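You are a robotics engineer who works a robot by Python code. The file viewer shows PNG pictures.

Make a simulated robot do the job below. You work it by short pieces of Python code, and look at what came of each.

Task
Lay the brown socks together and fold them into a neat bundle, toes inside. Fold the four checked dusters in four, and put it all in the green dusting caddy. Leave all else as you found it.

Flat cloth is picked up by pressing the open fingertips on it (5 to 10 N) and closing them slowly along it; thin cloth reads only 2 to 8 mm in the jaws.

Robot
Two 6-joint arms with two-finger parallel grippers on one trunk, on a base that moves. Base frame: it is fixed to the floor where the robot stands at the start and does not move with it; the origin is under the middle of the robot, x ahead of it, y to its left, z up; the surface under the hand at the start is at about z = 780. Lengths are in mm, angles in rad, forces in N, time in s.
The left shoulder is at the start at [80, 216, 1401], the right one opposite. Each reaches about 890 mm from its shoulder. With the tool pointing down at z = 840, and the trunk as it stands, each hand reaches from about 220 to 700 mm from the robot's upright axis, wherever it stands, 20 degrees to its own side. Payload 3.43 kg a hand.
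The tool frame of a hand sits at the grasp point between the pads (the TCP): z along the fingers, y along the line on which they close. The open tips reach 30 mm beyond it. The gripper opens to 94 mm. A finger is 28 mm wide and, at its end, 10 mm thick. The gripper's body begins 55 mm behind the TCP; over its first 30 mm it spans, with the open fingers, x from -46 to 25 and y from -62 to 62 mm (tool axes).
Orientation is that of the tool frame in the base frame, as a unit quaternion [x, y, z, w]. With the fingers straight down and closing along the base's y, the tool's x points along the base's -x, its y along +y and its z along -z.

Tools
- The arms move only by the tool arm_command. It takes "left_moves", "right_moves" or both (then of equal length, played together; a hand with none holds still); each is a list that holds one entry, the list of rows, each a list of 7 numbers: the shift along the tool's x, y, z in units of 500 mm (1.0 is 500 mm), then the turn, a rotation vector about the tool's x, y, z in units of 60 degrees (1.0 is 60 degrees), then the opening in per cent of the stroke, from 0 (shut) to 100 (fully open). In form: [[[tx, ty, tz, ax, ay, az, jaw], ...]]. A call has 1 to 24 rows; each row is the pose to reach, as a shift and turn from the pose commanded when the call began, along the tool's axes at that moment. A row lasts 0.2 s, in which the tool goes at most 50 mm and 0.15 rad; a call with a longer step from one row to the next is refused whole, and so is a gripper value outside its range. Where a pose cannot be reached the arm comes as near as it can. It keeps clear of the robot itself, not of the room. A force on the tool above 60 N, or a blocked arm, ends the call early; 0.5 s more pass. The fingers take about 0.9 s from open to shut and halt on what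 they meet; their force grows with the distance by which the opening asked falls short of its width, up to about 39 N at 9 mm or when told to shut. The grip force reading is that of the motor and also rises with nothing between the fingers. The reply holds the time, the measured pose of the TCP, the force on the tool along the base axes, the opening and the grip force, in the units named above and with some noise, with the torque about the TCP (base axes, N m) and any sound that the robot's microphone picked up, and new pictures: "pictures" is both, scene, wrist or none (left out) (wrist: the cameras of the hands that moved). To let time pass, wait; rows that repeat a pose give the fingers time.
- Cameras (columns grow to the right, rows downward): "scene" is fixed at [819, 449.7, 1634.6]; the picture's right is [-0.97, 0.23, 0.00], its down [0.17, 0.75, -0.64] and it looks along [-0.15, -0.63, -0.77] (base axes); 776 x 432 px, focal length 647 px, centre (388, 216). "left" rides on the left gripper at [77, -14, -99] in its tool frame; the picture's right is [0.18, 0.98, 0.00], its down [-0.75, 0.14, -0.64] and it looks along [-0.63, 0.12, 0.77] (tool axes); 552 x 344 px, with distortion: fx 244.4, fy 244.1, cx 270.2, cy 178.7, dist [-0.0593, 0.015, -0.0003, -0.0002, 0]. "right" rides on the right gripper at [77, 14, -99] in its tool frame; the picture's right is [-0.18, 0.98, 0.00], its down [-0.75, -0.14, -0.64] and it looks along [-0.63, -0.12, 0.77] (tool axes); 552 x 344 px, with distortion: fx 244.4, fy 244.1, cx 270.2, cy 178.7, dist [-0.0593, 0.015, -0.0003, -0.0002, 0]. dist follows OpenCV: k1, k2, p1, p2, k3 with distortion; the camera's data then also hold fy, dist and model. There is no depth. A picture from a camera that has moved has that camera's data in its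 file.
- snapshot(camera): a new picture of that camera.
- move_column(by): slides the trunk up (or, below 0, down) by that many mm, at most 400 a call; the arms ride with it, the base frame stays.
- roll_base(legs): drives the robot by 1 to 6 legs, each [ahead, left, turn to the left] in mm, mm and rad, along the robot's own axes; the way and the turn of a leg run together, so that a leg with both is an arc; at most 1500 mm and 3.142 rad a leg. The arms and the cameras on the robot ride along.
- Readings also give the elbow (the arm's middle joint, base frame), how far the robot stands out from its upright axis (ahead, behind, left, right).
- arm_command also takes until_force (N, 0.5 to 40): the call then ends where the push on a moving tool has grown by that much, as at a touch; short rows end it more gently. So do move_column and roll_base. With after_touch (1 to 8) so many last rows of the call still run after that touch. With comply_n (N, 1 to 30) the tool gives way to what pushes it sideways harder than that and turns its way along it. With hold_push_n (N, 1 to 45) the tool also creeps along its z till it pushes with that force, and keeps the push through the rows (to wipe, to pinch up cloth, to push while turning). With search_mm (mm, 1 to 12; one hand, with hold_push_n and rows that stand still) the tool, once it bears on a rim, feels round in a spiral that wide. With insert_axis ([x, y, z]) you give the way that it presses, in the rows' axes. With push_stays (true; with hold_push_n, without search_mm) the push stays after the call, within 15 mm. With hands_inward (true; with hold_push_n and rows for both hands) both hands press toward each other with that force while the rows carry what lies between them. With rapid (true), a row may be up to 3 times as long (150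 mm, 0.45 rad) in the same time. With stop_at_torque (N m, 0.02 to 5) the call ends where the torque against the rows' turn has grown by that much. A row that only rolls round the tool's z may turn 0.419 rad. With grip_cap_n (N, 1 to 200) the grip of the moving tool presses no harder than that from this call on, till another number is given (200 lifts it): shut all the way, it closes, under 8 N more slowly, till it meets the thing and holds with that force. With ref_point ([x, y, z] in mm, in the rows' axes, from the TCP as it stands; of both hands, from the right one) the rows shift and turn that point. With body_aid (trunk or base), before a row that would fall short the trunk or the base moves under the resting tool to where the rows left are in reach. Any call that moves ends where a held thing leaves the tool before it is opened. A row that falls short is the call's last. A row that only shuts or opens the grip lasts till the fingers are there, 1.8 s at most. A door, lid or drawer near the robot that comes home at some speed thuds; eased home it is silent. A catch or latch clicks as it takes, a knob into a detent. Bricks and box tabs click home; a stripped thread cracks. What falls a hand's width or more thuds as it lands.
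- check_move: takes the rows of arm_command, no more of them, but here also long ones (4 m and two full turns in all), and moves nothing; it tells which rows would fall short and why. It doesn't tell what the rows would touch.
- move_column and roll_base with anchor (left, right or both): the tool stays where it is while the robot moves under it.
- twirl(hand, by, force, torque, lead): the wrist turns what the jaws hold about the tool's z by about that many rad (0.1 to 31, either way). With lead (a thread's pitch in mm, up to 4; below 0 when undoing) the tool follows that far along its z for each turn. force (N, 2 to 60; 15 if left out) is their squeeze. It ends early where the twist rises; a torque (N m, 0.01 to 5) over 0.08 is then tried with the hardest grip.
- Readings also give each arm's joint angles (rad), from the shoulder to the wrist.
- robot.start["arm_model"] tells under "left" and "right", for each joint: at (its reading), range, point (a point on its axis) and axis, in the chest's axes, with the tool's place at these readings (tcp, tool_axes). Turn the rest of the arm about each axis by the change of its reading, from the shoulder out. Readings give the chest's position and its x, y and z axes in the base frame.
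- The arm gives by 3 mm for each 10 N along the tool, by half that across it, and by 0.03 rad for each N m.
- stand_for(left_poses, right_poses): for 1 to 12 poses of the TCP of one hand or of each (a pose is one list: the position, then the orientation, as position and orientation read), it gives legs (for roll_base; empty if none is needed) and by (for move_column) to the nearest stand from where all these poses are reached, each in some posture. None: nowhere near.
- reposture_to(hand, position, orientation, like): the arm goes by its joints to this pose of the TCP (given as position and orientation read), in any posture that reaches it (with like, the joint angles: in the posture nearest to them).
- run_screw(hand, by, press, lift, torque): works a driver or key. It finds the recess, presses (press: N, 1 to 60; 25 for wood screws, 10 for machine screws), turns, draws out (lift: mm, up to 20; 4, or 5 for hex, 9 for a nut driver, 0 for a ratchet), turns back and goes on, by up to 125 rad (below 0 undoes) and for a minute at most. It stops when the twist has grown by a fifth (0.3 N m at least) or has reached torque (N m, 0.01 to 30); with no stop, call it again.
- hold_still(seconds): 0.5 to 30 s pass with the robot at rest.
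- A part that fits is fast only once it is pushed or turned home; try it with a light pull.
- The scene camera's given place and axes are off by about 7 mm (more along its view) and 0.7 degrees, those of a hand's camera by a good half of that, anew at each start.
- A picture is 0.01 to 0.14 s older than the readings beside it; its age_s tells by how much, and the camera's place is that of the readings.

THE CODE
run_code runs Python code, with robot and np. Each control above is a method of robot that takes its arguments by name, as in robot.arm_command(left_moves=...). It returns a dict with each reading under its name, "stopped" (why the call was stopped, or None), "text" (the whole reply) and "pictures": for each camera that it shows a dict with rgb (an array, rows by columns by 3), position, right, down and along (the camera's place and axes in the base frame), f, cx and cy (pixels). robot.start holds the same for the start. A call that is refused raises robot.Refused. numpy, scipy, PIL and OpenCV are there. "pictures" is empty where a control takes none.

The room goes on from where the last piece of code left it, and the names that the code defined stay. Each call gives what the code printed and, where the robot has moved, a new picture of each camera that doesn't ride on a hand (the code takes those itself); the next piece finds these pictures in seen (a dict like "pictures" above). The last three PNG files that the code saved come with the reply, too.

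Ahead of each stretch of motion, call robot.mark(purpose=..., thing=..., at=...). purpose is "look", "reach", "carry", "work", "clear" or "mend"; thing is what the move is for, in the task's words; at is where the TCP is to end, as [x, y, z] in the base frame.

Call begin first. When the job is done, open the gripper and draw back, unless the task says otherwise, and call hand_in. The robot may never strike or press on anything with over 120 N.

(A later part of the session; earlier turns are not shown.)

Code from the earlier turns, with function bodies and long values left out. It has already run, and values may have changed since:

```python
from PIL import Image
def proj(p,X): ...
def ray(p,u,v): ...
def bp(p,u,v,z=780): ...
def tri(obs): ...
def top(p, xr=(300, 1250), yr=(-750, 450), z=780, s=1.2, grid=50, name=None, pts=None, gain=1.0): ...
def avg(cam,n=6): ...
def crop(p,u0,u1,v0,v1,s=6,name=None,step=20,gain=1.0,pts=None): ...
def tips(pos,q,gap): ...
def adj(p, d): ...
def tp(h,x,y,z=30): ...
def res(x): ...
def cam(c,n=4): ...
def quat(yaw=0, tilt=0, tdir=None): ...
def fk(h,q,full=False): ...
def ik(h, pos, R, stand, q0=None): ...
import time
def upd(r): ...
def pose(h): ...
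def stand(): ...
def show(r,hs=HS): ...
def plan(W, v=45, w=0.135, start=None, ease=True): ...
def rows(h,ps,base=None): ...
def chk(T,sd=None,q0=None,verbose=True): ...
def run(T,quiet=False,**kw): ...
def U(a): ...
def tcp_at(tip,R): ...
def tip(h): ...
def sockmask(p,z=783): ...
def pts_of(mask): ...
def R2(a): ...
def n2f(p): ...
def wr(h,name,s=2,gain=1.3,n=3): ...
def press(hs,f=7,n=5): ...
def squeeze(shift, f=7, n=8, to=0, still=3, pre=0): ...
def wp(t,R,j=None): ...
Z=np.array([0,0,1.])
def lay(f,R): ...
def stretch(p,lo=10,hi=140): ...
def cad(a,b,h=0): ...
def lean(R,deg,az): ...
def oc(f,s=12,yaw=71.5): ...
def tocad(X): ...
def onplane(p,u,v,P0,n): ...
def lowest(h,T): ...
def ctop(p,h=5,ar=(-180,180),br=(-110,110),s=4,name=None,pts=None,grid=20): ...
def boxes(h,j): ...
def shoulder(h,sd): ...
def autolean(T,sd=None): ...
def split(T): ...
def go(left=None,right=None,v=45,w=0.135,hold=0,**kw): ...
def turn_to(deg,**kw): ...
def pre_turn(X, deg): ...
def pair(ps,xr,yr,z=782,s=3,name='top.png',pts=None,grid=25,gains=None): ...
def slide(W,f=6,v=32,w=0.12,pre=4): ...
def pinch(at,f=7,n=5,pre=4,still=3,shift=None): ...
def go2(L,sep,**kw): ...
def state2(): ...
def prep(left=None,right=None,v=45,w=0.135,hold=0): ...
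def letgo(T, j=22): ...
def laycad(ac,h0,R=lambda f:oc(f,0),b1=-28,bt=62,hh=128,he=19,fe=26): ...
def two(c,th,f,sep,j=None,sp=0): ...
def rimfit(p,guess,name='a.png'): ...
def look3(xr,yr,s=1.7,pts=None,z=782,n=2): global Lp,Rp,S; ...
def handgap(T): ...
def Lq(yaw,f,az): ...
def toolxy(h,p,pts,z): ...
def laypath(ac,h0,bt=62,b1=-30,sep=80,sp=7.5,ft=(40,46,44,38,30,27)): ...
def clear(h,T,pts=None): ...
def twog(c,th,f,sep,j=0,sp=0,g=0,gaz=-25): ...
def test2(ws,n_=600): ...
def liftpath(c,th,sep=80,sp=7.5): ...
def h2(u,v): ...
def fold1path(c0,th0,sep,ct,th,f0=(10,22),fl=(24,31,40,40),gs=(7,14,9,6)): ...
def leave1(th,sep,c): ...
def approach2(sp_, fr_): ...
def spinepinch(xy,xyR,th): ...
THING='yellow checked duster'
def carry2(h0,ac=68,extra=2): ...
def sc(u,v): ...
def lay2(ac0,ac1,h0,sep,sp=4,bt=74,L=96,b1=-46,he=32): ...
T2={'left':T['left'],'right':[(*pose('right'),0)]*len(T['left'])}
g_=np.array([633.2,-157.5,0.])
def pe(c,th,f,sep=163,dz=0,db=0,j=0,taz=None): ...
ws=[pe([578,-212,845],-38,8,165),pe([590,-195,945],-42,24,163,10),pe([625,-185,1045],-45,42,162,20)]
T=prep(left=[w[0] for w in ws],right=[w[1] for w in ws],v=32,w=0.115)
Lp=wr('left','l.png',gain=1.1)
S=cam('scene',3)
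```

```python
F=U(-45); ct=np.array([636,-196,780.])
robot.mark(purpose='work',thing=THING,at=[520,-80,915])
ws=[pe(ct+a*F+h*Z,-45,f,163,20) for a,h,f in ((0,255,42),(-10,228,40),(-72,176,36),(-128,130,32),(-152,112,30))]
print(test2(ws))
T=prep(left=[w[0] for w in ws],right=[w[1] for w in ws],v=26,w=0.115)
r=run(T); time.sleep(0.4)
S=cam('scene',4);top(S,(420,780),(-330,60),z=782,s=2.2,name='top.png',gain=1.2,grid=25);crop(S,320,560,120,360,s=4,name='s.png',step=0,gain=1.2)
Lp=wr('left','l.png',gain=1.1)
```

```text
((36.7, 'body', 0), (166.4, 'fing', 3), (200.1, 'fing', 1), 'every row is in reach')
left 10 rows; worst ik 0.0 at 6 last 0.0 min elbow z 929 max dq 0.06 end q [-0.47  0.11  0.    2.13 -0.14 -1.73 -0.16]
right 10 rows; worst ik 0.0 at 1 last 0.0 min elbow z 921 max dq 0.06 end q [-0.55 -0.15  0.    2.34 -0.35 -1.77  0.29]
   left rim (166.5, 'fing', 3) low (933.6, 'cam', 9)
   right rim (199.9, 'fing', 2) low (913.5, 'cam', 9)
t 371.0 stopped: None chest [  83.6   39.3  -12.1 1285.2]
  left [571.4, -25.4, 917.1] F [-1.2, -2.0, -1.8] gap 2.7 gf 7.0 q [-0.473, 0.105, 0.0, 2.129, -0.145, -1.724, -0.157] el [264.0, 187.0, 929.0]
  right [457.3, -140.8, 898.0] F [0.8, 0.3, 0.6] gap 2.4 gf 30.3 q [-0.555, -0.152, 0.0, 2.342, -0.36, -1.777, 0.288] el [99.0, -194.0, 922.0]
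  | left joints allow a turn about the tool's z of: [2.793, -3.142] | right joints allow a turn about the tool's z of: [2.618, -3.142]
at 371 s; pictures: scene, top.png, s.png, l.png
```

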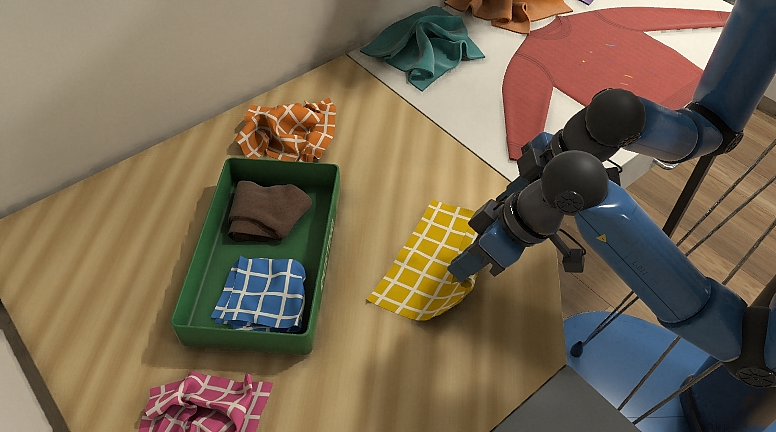

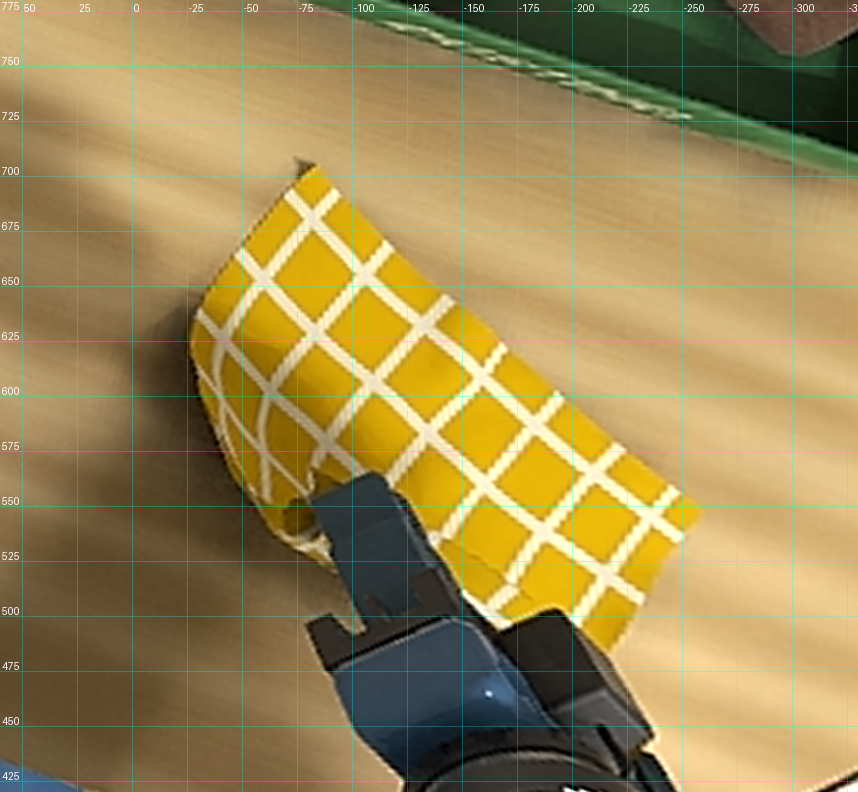

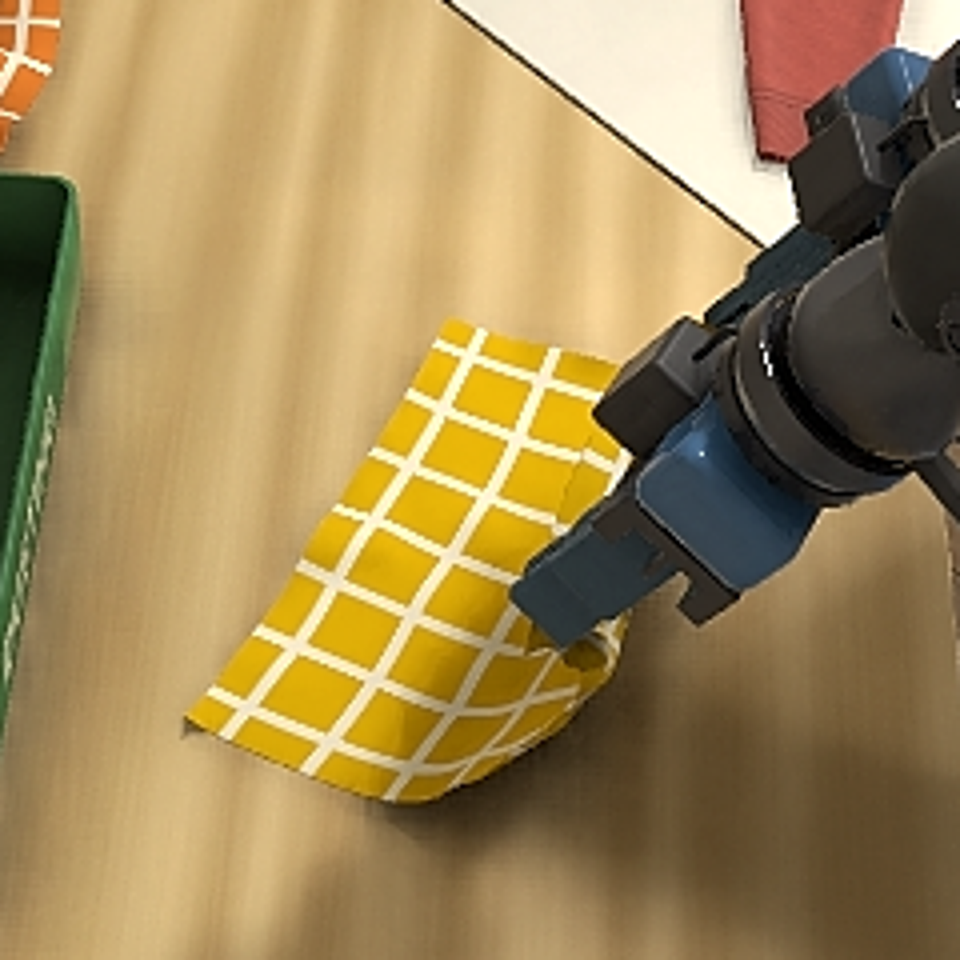

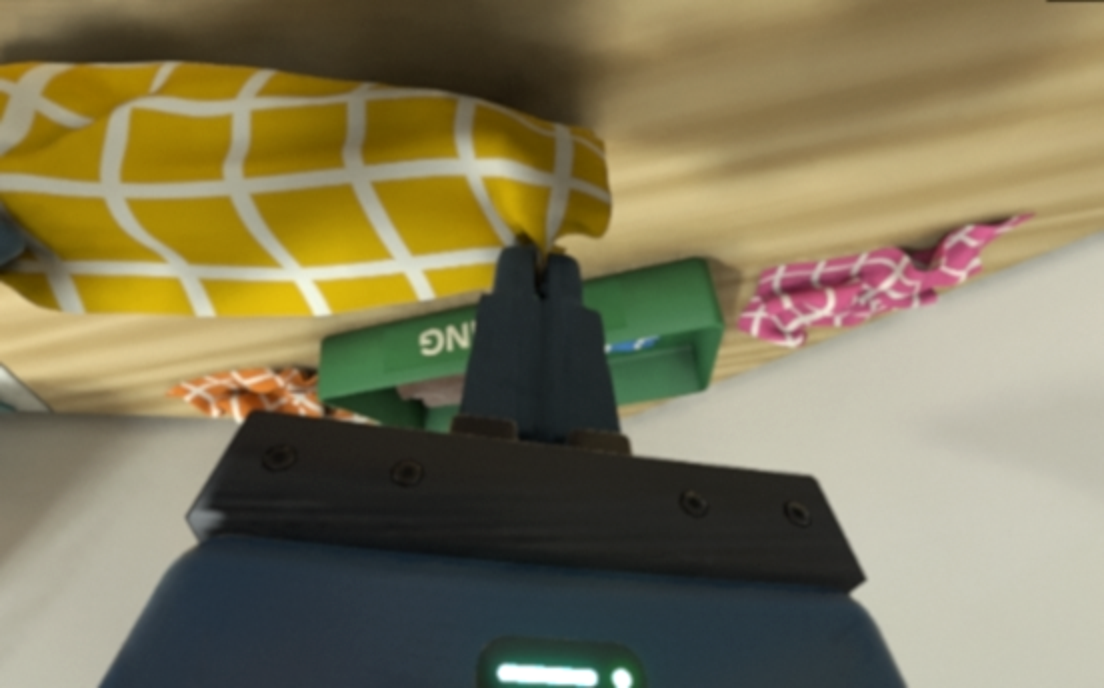

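```python
robot.mark(purpose='work',thing=THING,at=[677,-111,816])
def LL(f,yaw=-43): return lean(quat(yaw),f,-22)
def RR_(f,yaw=0): return lean(quat(yaw),f,-22)
Lw=[wp([598,-40,880],LL(26),0),wp([640,-78,860],LL(17),0),wp([668,-103,822],LL(7),0),wp([677,-111,790],LL(0,-42),0)]
Rw=[wp([478,-151,852],RR_(25,-4),0),wp([511,-174,836],RR_(17,-2),0),wp([534,-191,810],RR_(7,1),0),wp([541,-196,790],RR_(0,3),0)]
T=prep(left=Lw,right=Rw,v=25,w=0.11); print(handgap(T))
r=run(T)
look3((430,760),(-300,40),s=1.9)
Lp=wr('left','l.png',gain=1.0);Rp=wr('right','r.png',gain=1.2)
```

```text
left 9 rows; worst ik 0.0 at 4 last 0.0 min elbow z 932 max dq 0.2 end q [-0.42  0.71  0.    0.95  0.   -1.66 -0.1 ]
right 9 rows; worst ik 0.0 at 1 last 0.0 min elbow z 921 max dq 0.1 end q [-0.19  0.22  0.    1.73  0.   -1.96 -0.07]
   left rim (47.4, 'back', 8) low (858.0, 'carr', 8)
   right rim (141.5, 'back', 8) low (858.0, 'carr', 8)
(37.8, 'body', 0)
t 373.6 stopped: None chest [  83.1   39.6  -12.1 1285.2]
  left [676.7, -111.6, 819.6] F [0.3, -1.5, -1.0] gap 2.7 gf 7.9 q [-0.424, 0.705, 0.0, 0.953, -0.003, -1.656, -0.101] el [419.0, 78.0, 1034.0]
  right [540.8, -195.6, 820.4] F [-2.2, 1.0, 0.8] gap 2.4 gf 30.3 q [-0.192, 0.223, 0.0, 1.735, 0.0, -1.957, -0.073] el [233.0, -190.0, 940.0]
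  | left joints allow a turn about the tool's z of: [2.793, -2.967] | right joints allow a turn about the tool's z of: [2.967, -2.793]
at 374 s; pictures: scene, top.png, l.png, r.png
```

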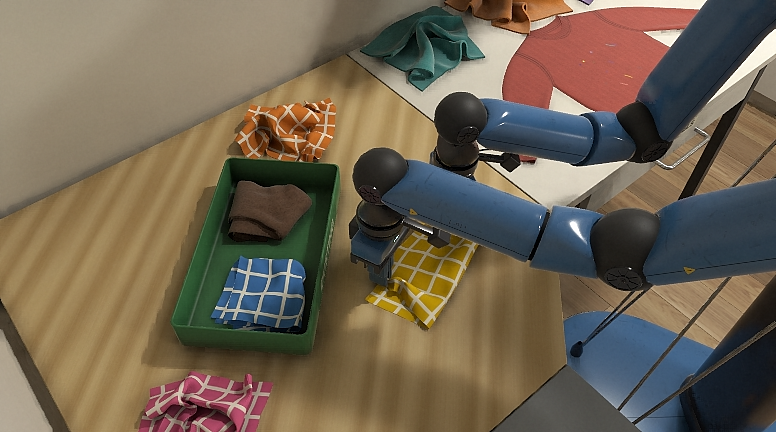

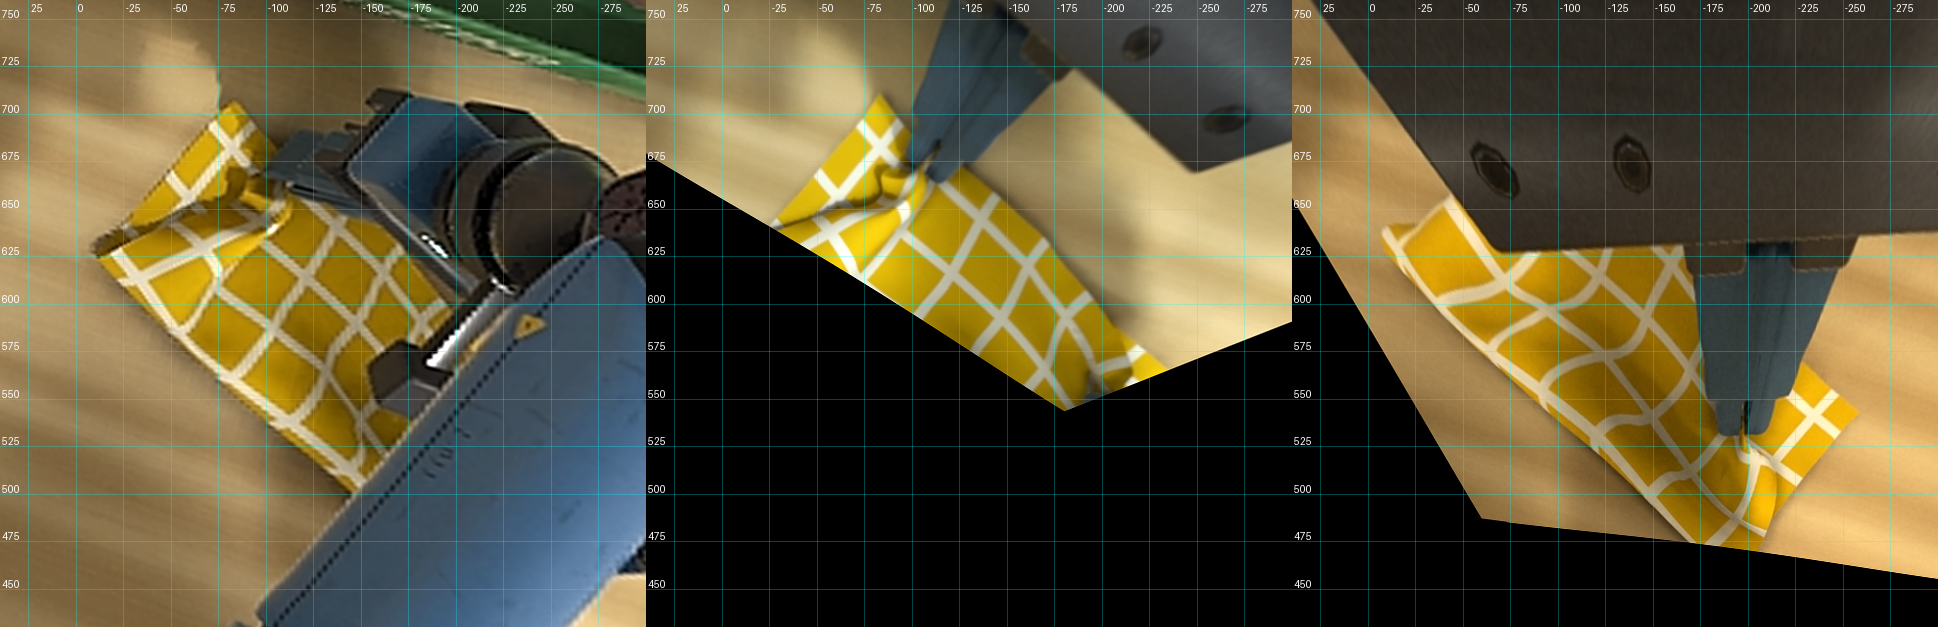

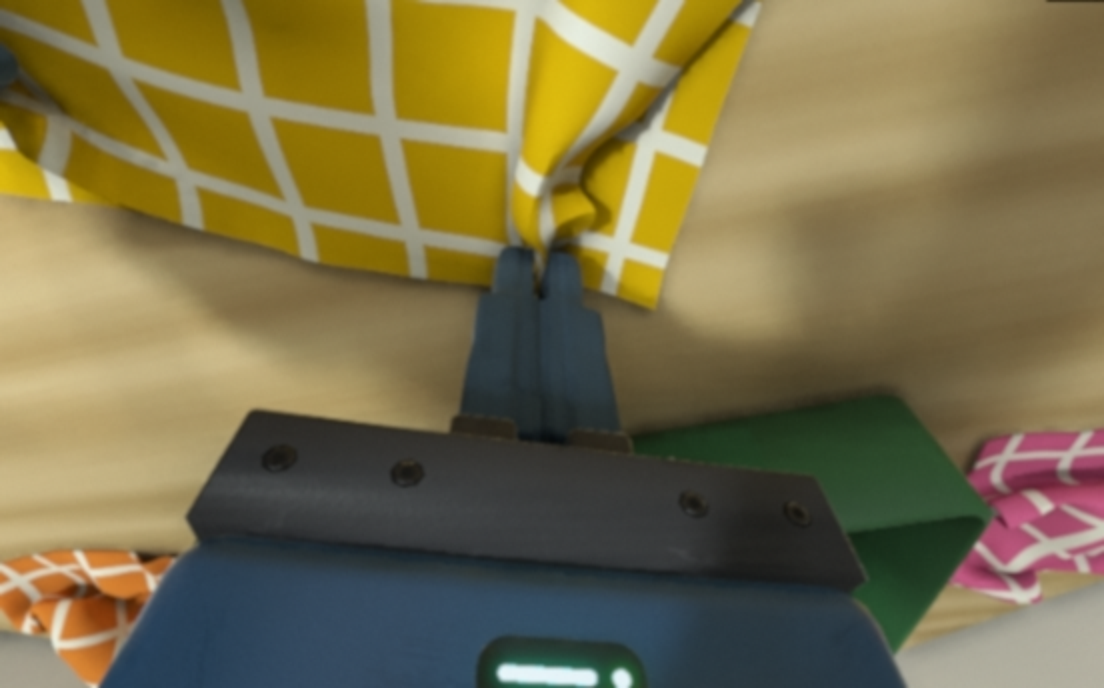

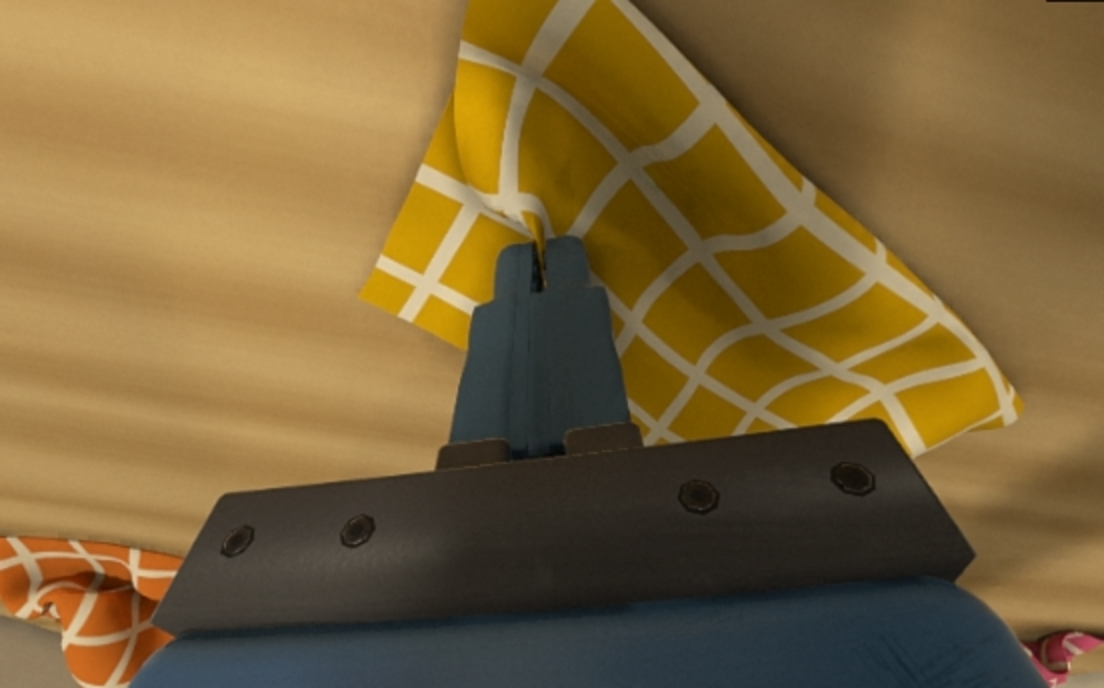

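```python
robot.mark(purpose='clear',thing=THING,at=[690,-95,860])
tl,tr=tip('left'),tip('right'); Rl,Rr_=pose('left')[1],pose('right')[1]
oL_=U(48); oR_=U(-87); back=-3*U(-42)
T={'left':[wp(tl+back+oL_*k*17-3*Z,Rl,36*k) for k in (.3,.65,1,1)],'right':[wp(tr+back+oR_*k*17+(1+3*k)*Z,Rr_,36*k) for k in (.3,.65,1,1)]}
T['left']+=[wp(tl+back+oL_*(19+2*i)+h*Z,Rl,38) for i,h in enumerate((10,28,45,50))]
T['right']+=[wp(tr+back+oR_*(19+2*i)+h*Z,lean(Rr_,2*i,-15),38) for i,h in enumerate((14,30,45,50))]
ok,_=chk(T); print(clear('left',T['left'])); assert ok
r=run(T)
look3((430,760),(-300,40),s=1.9)
Lp=wr('left','l.png',gain=1.0);Rp=wr('right','r.png',gain=1.2)
```

```text
left 8 rows; worst ik 0.0 at 0 last 0.0 min elbow z 1031 max dq 0.05 end q [-0.38  0.72  0.    1.09 -0.   -1.8  -0.15]
right 8 rows; worst ik 8.9 at 6 last 6.1 min elbow z 937 max dq 0.06 end q [-0.15  0.19  0.    1.92 -0.02 -1.99 -0.13]
(42.5, 'back', 3)
Traceback (most recent call last):
  File "code131", line 7, in <module>
    ok,_=chk(T); print(clear('left',T['left'])); assert ok
                                                        ^^
AssertionError
at 374 s; pictures: none, as the robot has not moved
```

```python
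T['right']=T['right'][:4]+[wp(tr+back+oR_*(19+2*i)+h*Z,lean(Rr_,f,-15),38) for i,(h,f) in enumerate(((14,3),(30,6),(45,9),(50,10)))]
ok,_=chk(T); assert ok
r=run(T)
look3((430,760),(-300,40),s=1.9)
Lp=wr('left','l.png',gain=1.0);Rp=wr('right','r.png',gain=1.2)
```

```text
left 8 rows; worst ik 0.0 at 0 last 0.0 min elbow z 1031 max dq 0.05 end q [-0.38  0.72  0.    1.09 -0.   -1.8  -0.15]
right 8 rows; worst ik 0.0 at 2 last 0.0 min elbow z 934 max dq 0.07 end q [-0.16  0.16  0.    1.97 -0.04 -1.96 -0.13]
t 376.0 stopped: None chest [  83.7   39.3  -12.1 1285.2]
  left [692.4, -91.3, 869.3] F [1.3, 0.4, -0.6] gap 37.7 gf 0.1 q [-0.379, 0.723, 0.0, 1.079, 0.0, -1.806, -0.147] el [429.0, 85.0, 1038.0]
  right [535.7, -217.1, 868.9] F [-2.3, -0.2, -2.0] gap 38.8 gf 0.0 q [-0.159, 0.168, 0.0, 1.963, -0.037, -1.962, -0.122] el [213.0, -193.0, 934.0]
  | left joints allow a turn about the tool's z of: [2.793, -3.142] | right joints allow a turn about the tool's z of: [3.142, -2.793]
at 376 s; pictures: scene, top.png, l.png, r.png
```

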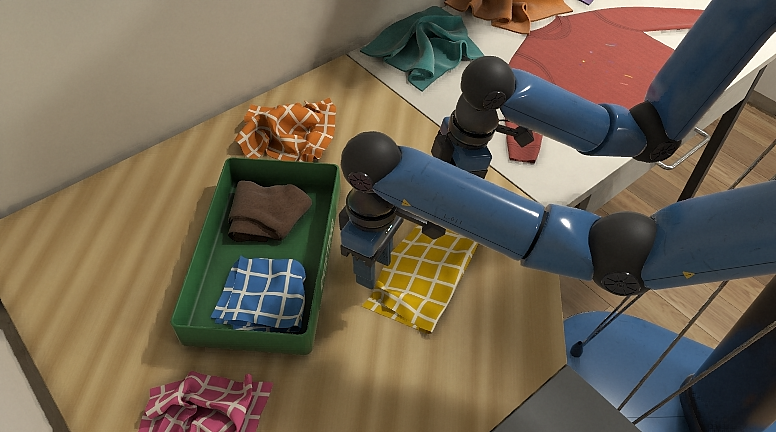

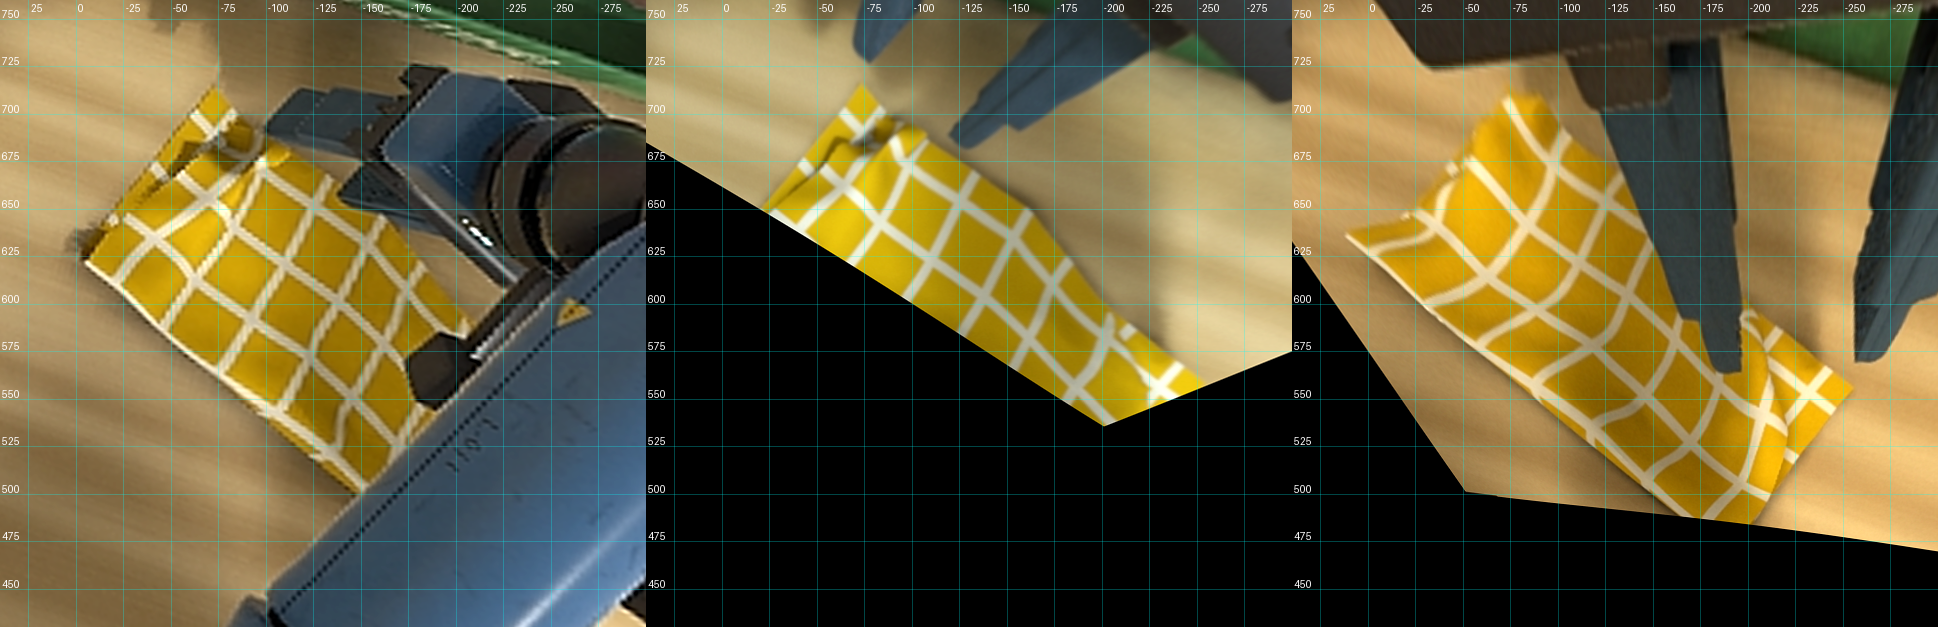

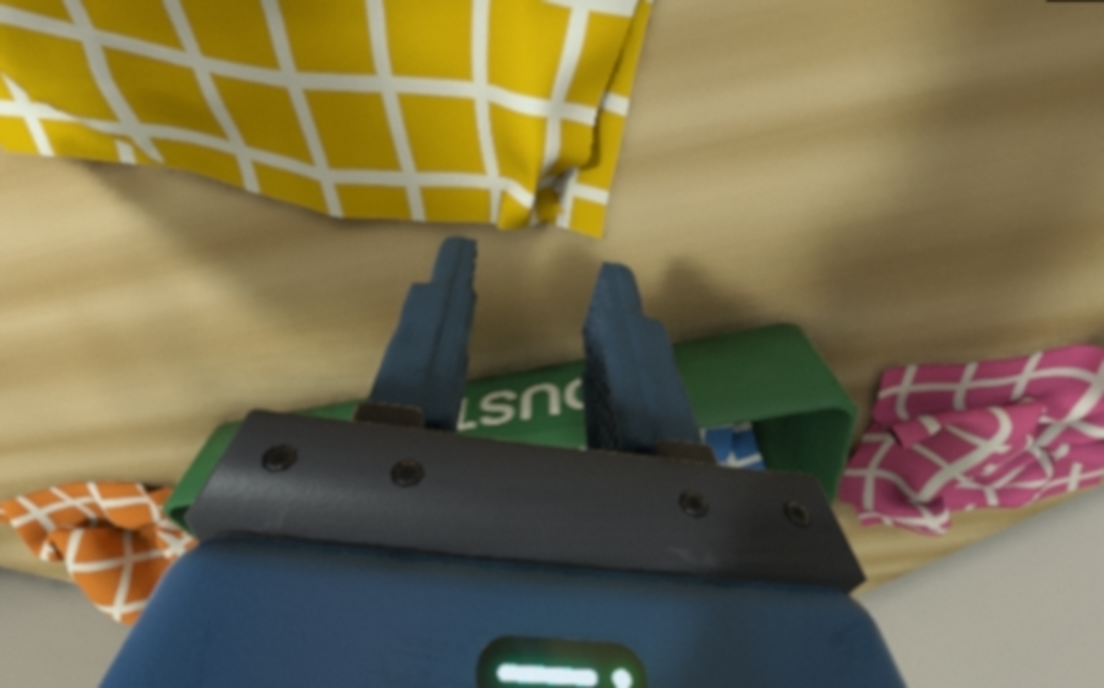

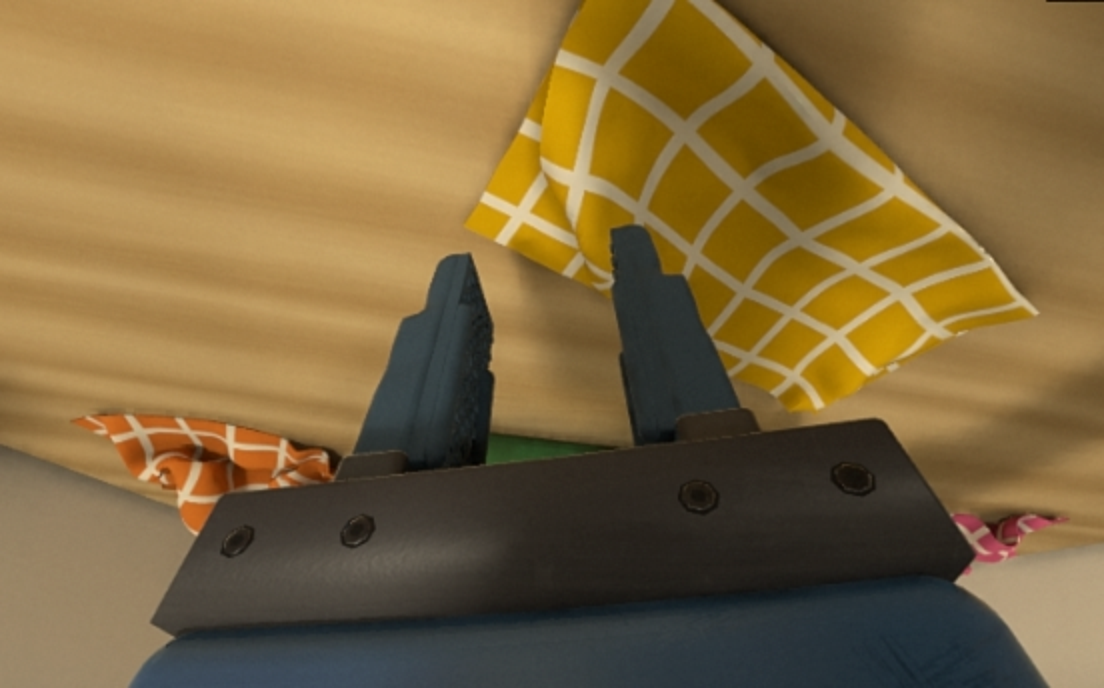

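```python
Rp=cam('right',6);Lp=cam('left',6);S=cam('scene',6)
crop(Rp,225,335,40,160,s=8,name='r.png',step=10,gain=1.4)
I1=crop(Lp,0,110,20,110,s=8,step=10,gain=1.1);I2=crop(Lp,230,330,30,130,s=8,step=10,gain=1.1)
I=Image.new('RGB',(I1.width+I2.width,max(I1.height,I2.height)));I.paste(I1,(0,0));I.paste(I2,(I1.width,0));I.save('l.png')
crop(S,350,440,265,345,s=11,name='s.png',step=0,gain=1.2)
```

```text
at 376 s; pictures: r.png, l.png, s.png
```

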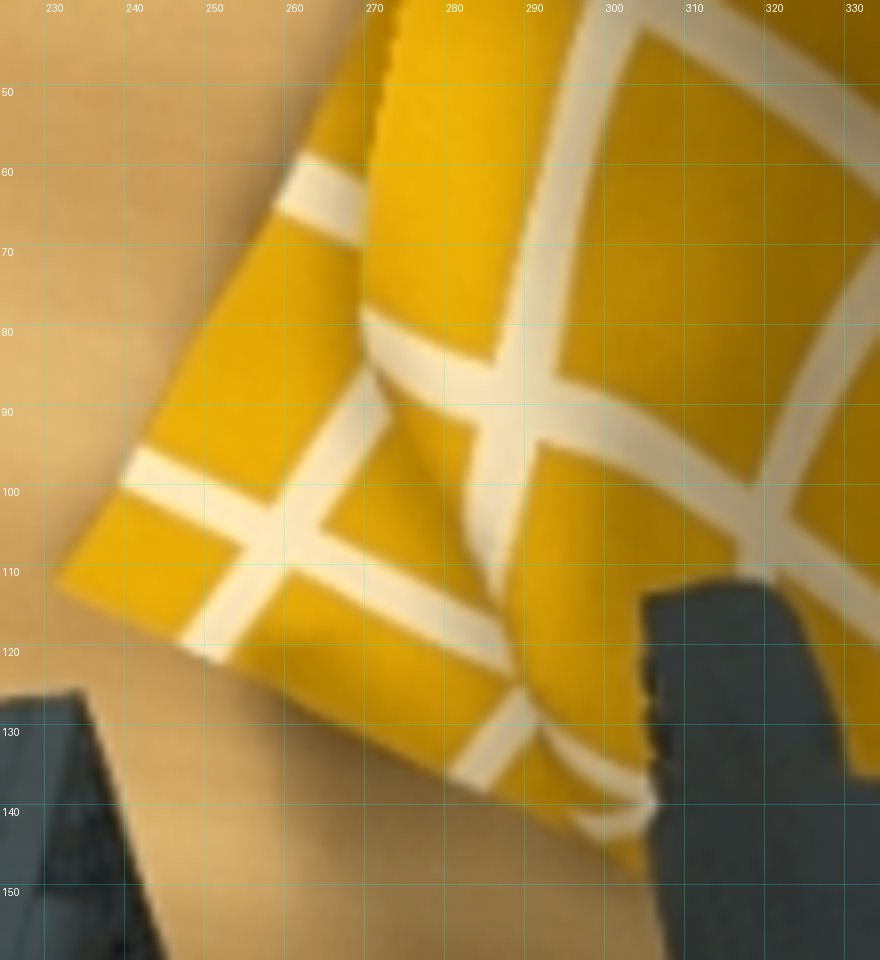

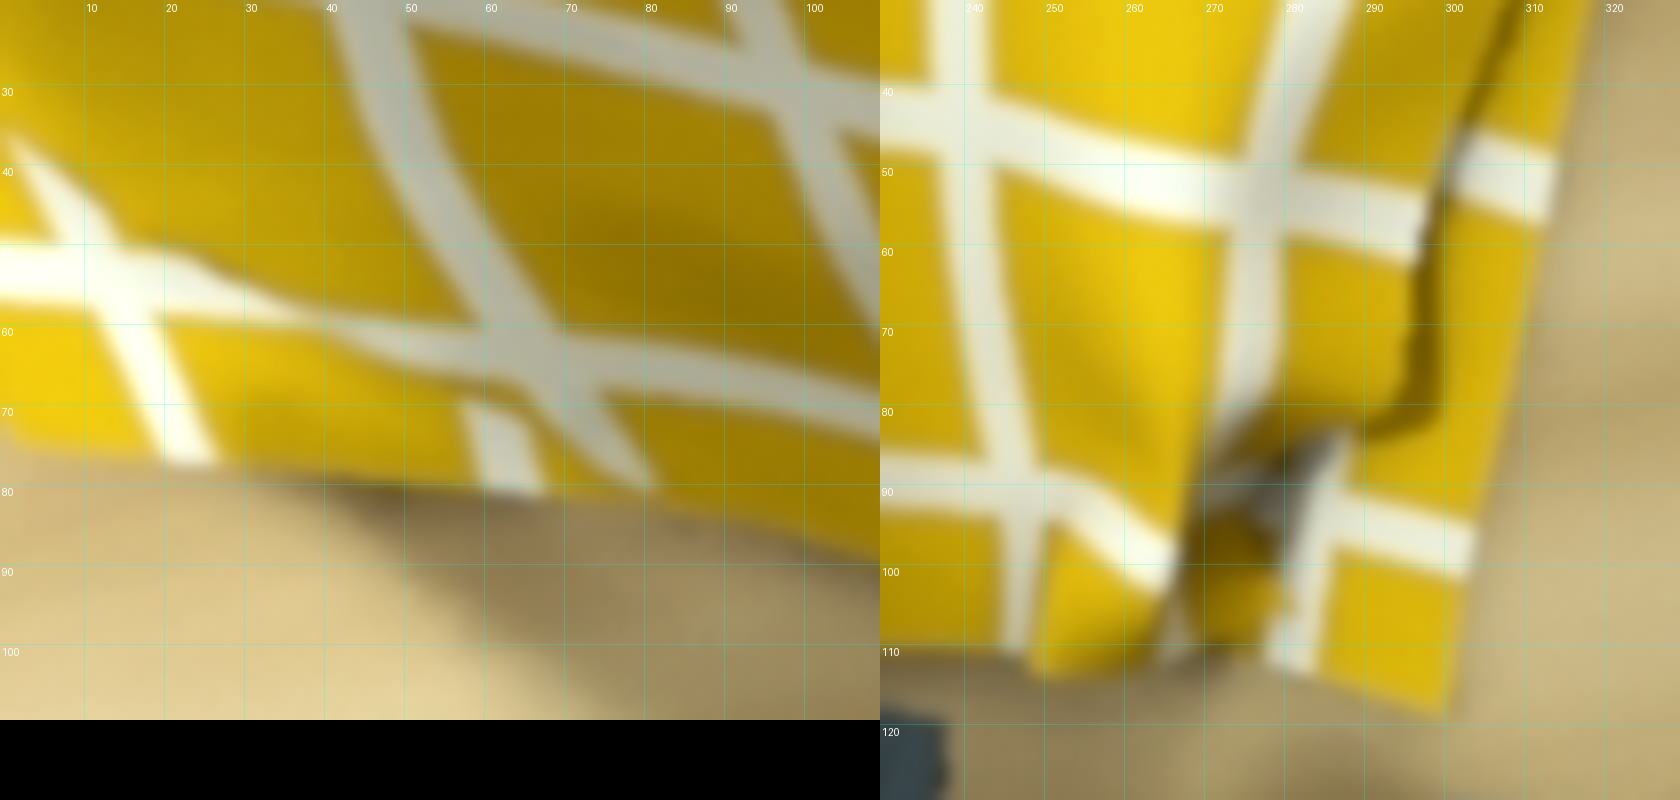

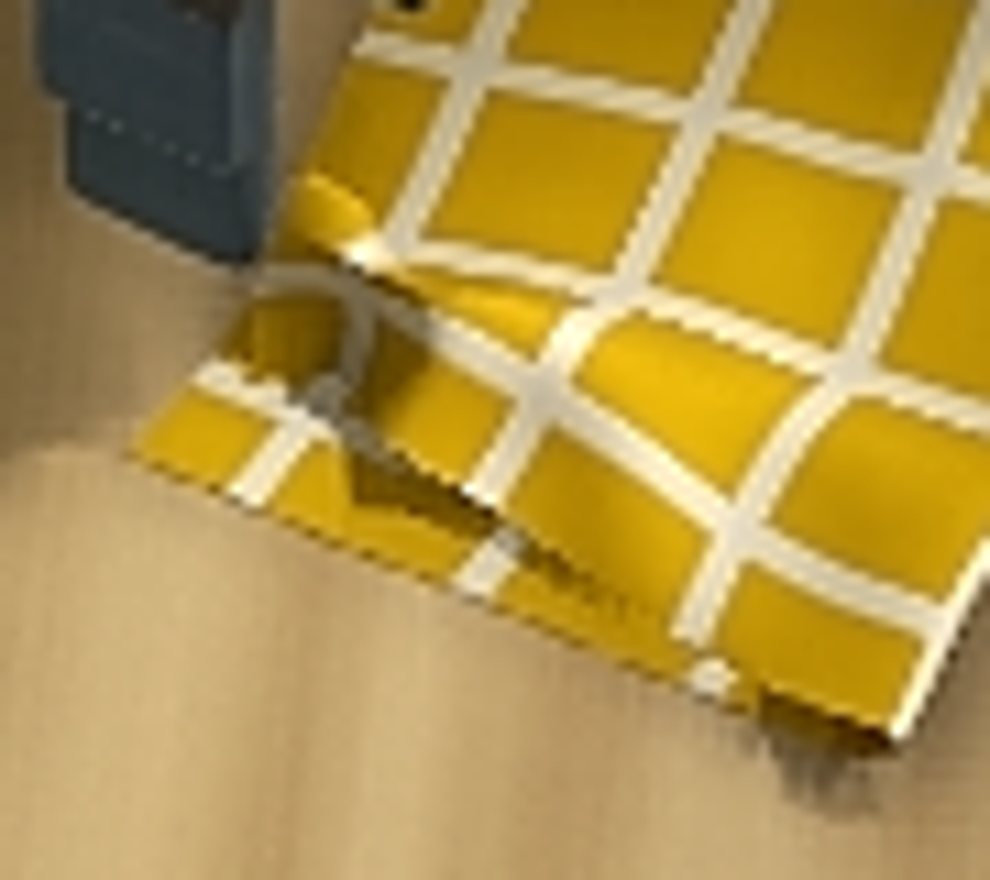

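```python
print('K2 (2,1)',tri([(Rp,305.5,138.5),(Lp,66,63)]))
for z in (790,795,800,805): print(z,bp(Rp,288,90,z).round(),bp(Rp,287,112,z).round(),bp(Rp,270,80,z).round(),bp(Rp,320,106,z).round())
print('lower K1',bp(Rp,231,112,782).round(),bp(Rp,259,106,782).round())
print('K3 crest',tri([(Lp,265,100),(S,350+372/11-.5,265+255/11-.5)]))
print('K3 (1,1)',tri([(Lp,244.5,90),(S,350+405/11-.5,265+250/11-.5)]))
for z in (784,790): print('K3 tip',bp(Lp,279,108,z).round(),bp(S,350+252/11-.5,265+350/11-.5,z).round(), 'lower',bp(Lp,300,118,782).round())
print(tip('left'),tip('right'))
```

```text
K2 (2,1) (array([ 583.69, -196.24,  789.32]), [np.float64(0.7626105525567346), np.float64(0.7626105525567886)])
790 [ 537. -208.  790.] [ 556. -210.  790.] [ 528. -220.  790.] [ 553. -185.  790.]
795 [ 534. -208.  795.] [ 552. -210.  795.] [ 525. -219.  795.] [ 550. -186.  795.]
800 [ 531. -208.  800.] [ 549. -210.  800.] [ 523. -219.  800.] [ 546. -186.  800.]
805 [ 529. -208.  805.] [ 545. -210.  805.] [ 520. -218.  805.] [ 543. -187.  805.]
lower K1 [ 555. -256.  782.] [ 553. -232.  782.]
K3 crest (array([678.39, -83.38, 804.77]), [np.float64(1.2091558394030455), np.float64(1.209155839403067)])
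K3 (1,1) (array([670.13, -97.58, 782.75]), [np.float64(1.4882119655545198), np.float64(1.488211965554603)])
K3 tip [698. -83. 784.] [695. -84. 784.] lower [716. -73. 782.]
K3 tip [695. -82. 790.] [695. -80. 790.] lower [716. -73. 782.]
[692.31 -91.2  839.3 ] [ 540.7  -218.4   839.35]
at 376 s; pictures: none, as the robot has not moved
```

```python
robot.mark(purpose='mend',thing=THING,at=[556,-209,816])
T=prep(left=[wp([687,-90,815],quat(-42),16),wp([686,-90.5,789],quat(-42),16)],right=[wp([555,-210,812],lean(quat(12),2,-15),27),wp([556,-209,785.5],quat(14),27)],v=[25,18])
r=run(T)
r=squeeze({'right':np.zeros(3)},f=0,n=2,still=3)
Rp=wr('right','r.png',gain=1.3);Lp=wr('left','l.png',gain=1.0)
```

```text
left 5 rows; worst ik 0.0 at 3 last 0.0 min elbow z 1029 max dq 0.04 end q [-0.38  0.69  0.    0.98  0.   -1.67 -0.14]
right 5 rows; worst ik 0.0 at 0 last 0.0 min elbow z 937 max dq 0.1 end q [-0.16  0.26  0.    1.66  0.   -1.93 -0.29]
   left rim (45.2, 'back', 4) low (857.0, 'carr', 4)
   right rim (120.2, 'body', 4) low (853.5, 'carr', 4)
t 377.5 stopped: None chest [  83.5   39.4  -12.1 1285.2]
  left [685.7, -90.1, 819.7] F [0.6, -0.2, -0.2] gap 15.6 gf 0.1 q [-0.382, 0.682, 0.0, 0.995, 0.005, -1.674, -0.143] el [420.0, 90.0, 1028.0]
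  right [555.7, -209.3, 816.2] F [-0.3, 0.3, 2.0] gap 26.9 gf 0.0 q [-0.162, 0.262, 0.0, 1.667, 0.0, -1.93, -0.29] el [246.0, -194.0, 945.0]
  | left joints allow a turn about the tool's z of: [2.793, -3.142] | right joints allow a turn about the tool's z of: [3.142, -2.618]
t 384.4 stopped: None chest [  83.1   39.6  -12.1 1285.2]
  right [555.7, -208.7, 817.4] F [-1.9, 1.2, 5.5] gap 2.7 gf 39.2 q [-0.162, 0.262, 0.0, 1.669, 0.002, -1.932, -0.29] el [246.0, -194.0, 945.0]
  | right joints allow a turn about the tool's z of: [3.142, -2.618]
at 384 s; pictures: scene, r.png, l.png
```

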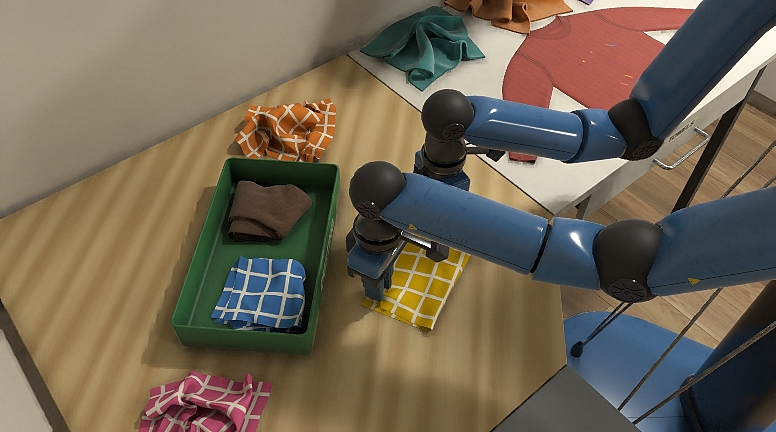

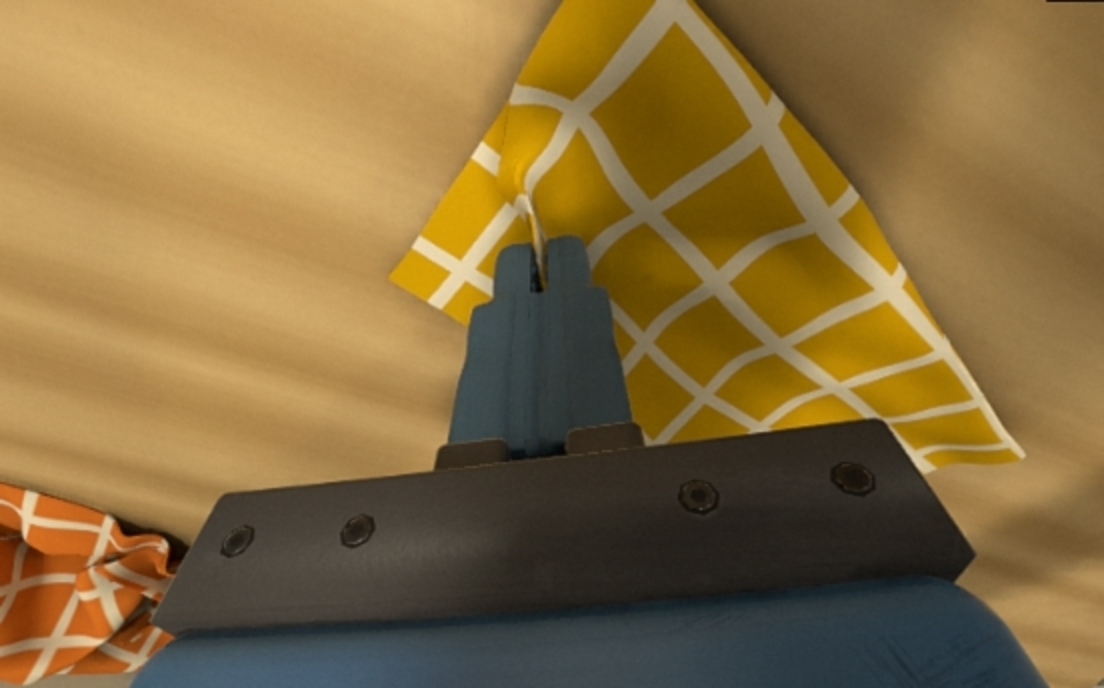

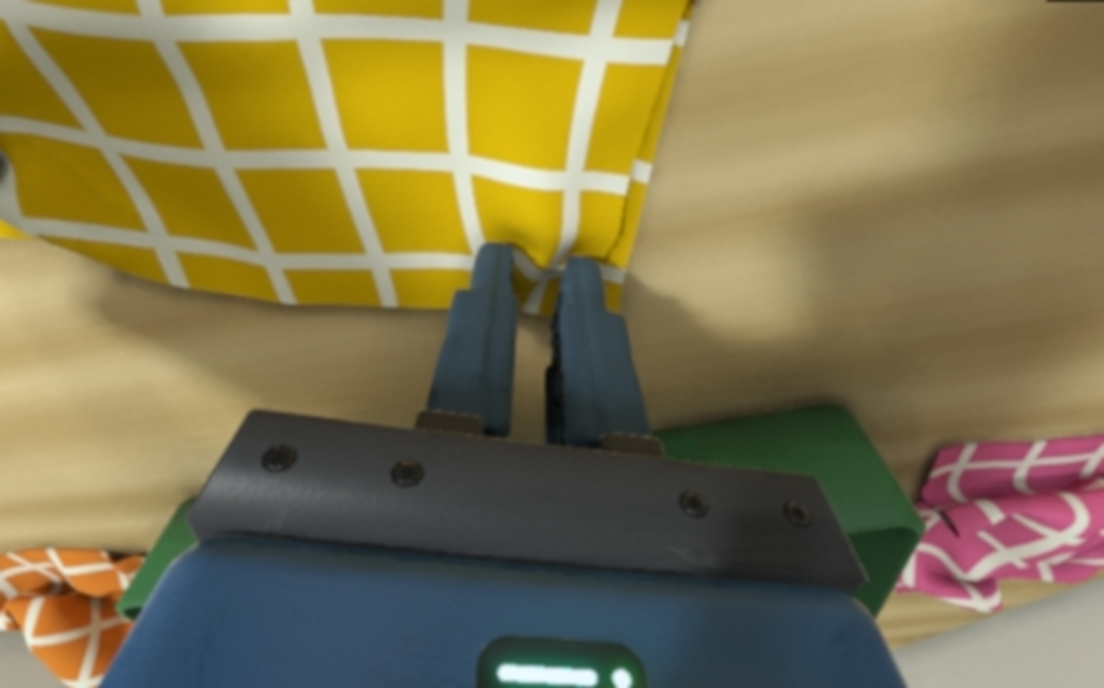

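```python
robot.mark(purpose='mend',thing=THING,at=[548,-180,852])
T=prep(right=[wp([553,-205,806],lean(quat(14),10,-70),0),wp([547,-197,826],lean(quat(14),34,-72),0)],v=18,w=0.13)
T2={'right':T['right'],'left':[(*pose('left'),16)]*len(T['right'])}; print(handgap(T2)); assert handgap(T2)[0]>4
r=run(T)
Rp=wr('right','r.png',gain=1.4);Lp=wr('left','l.png',gain=1.0)
```

```text
right 6 rows; worst ik 0.0 at 1 last 0.0 min elbow z 935 max dq 0.13 end q [-0.5   0.17  0.    1.78 -0.63 -1.88 -0.18]
   right rim (129.8, 'body', 0) low (860.8, 'body', 5)
(38.6, 'cam', 5)
t 386.0 stopped: None chest [  83.6   39.2  -12.1 1285.2]
  right [541.3, -181.5, 849.6] F [1.3, 1.3, 0.9] gap 2.4 gf 39.4 q [-0.501, 0.168, 0.0, 1.789, -0.63, -1.871, -0.171] el [209.0, -160.0, 934.0]
  | right joints allow a turn about the tool's z of: [3.142, -2.793]
at 386 s; pictures: scene, r.png, l.png
```

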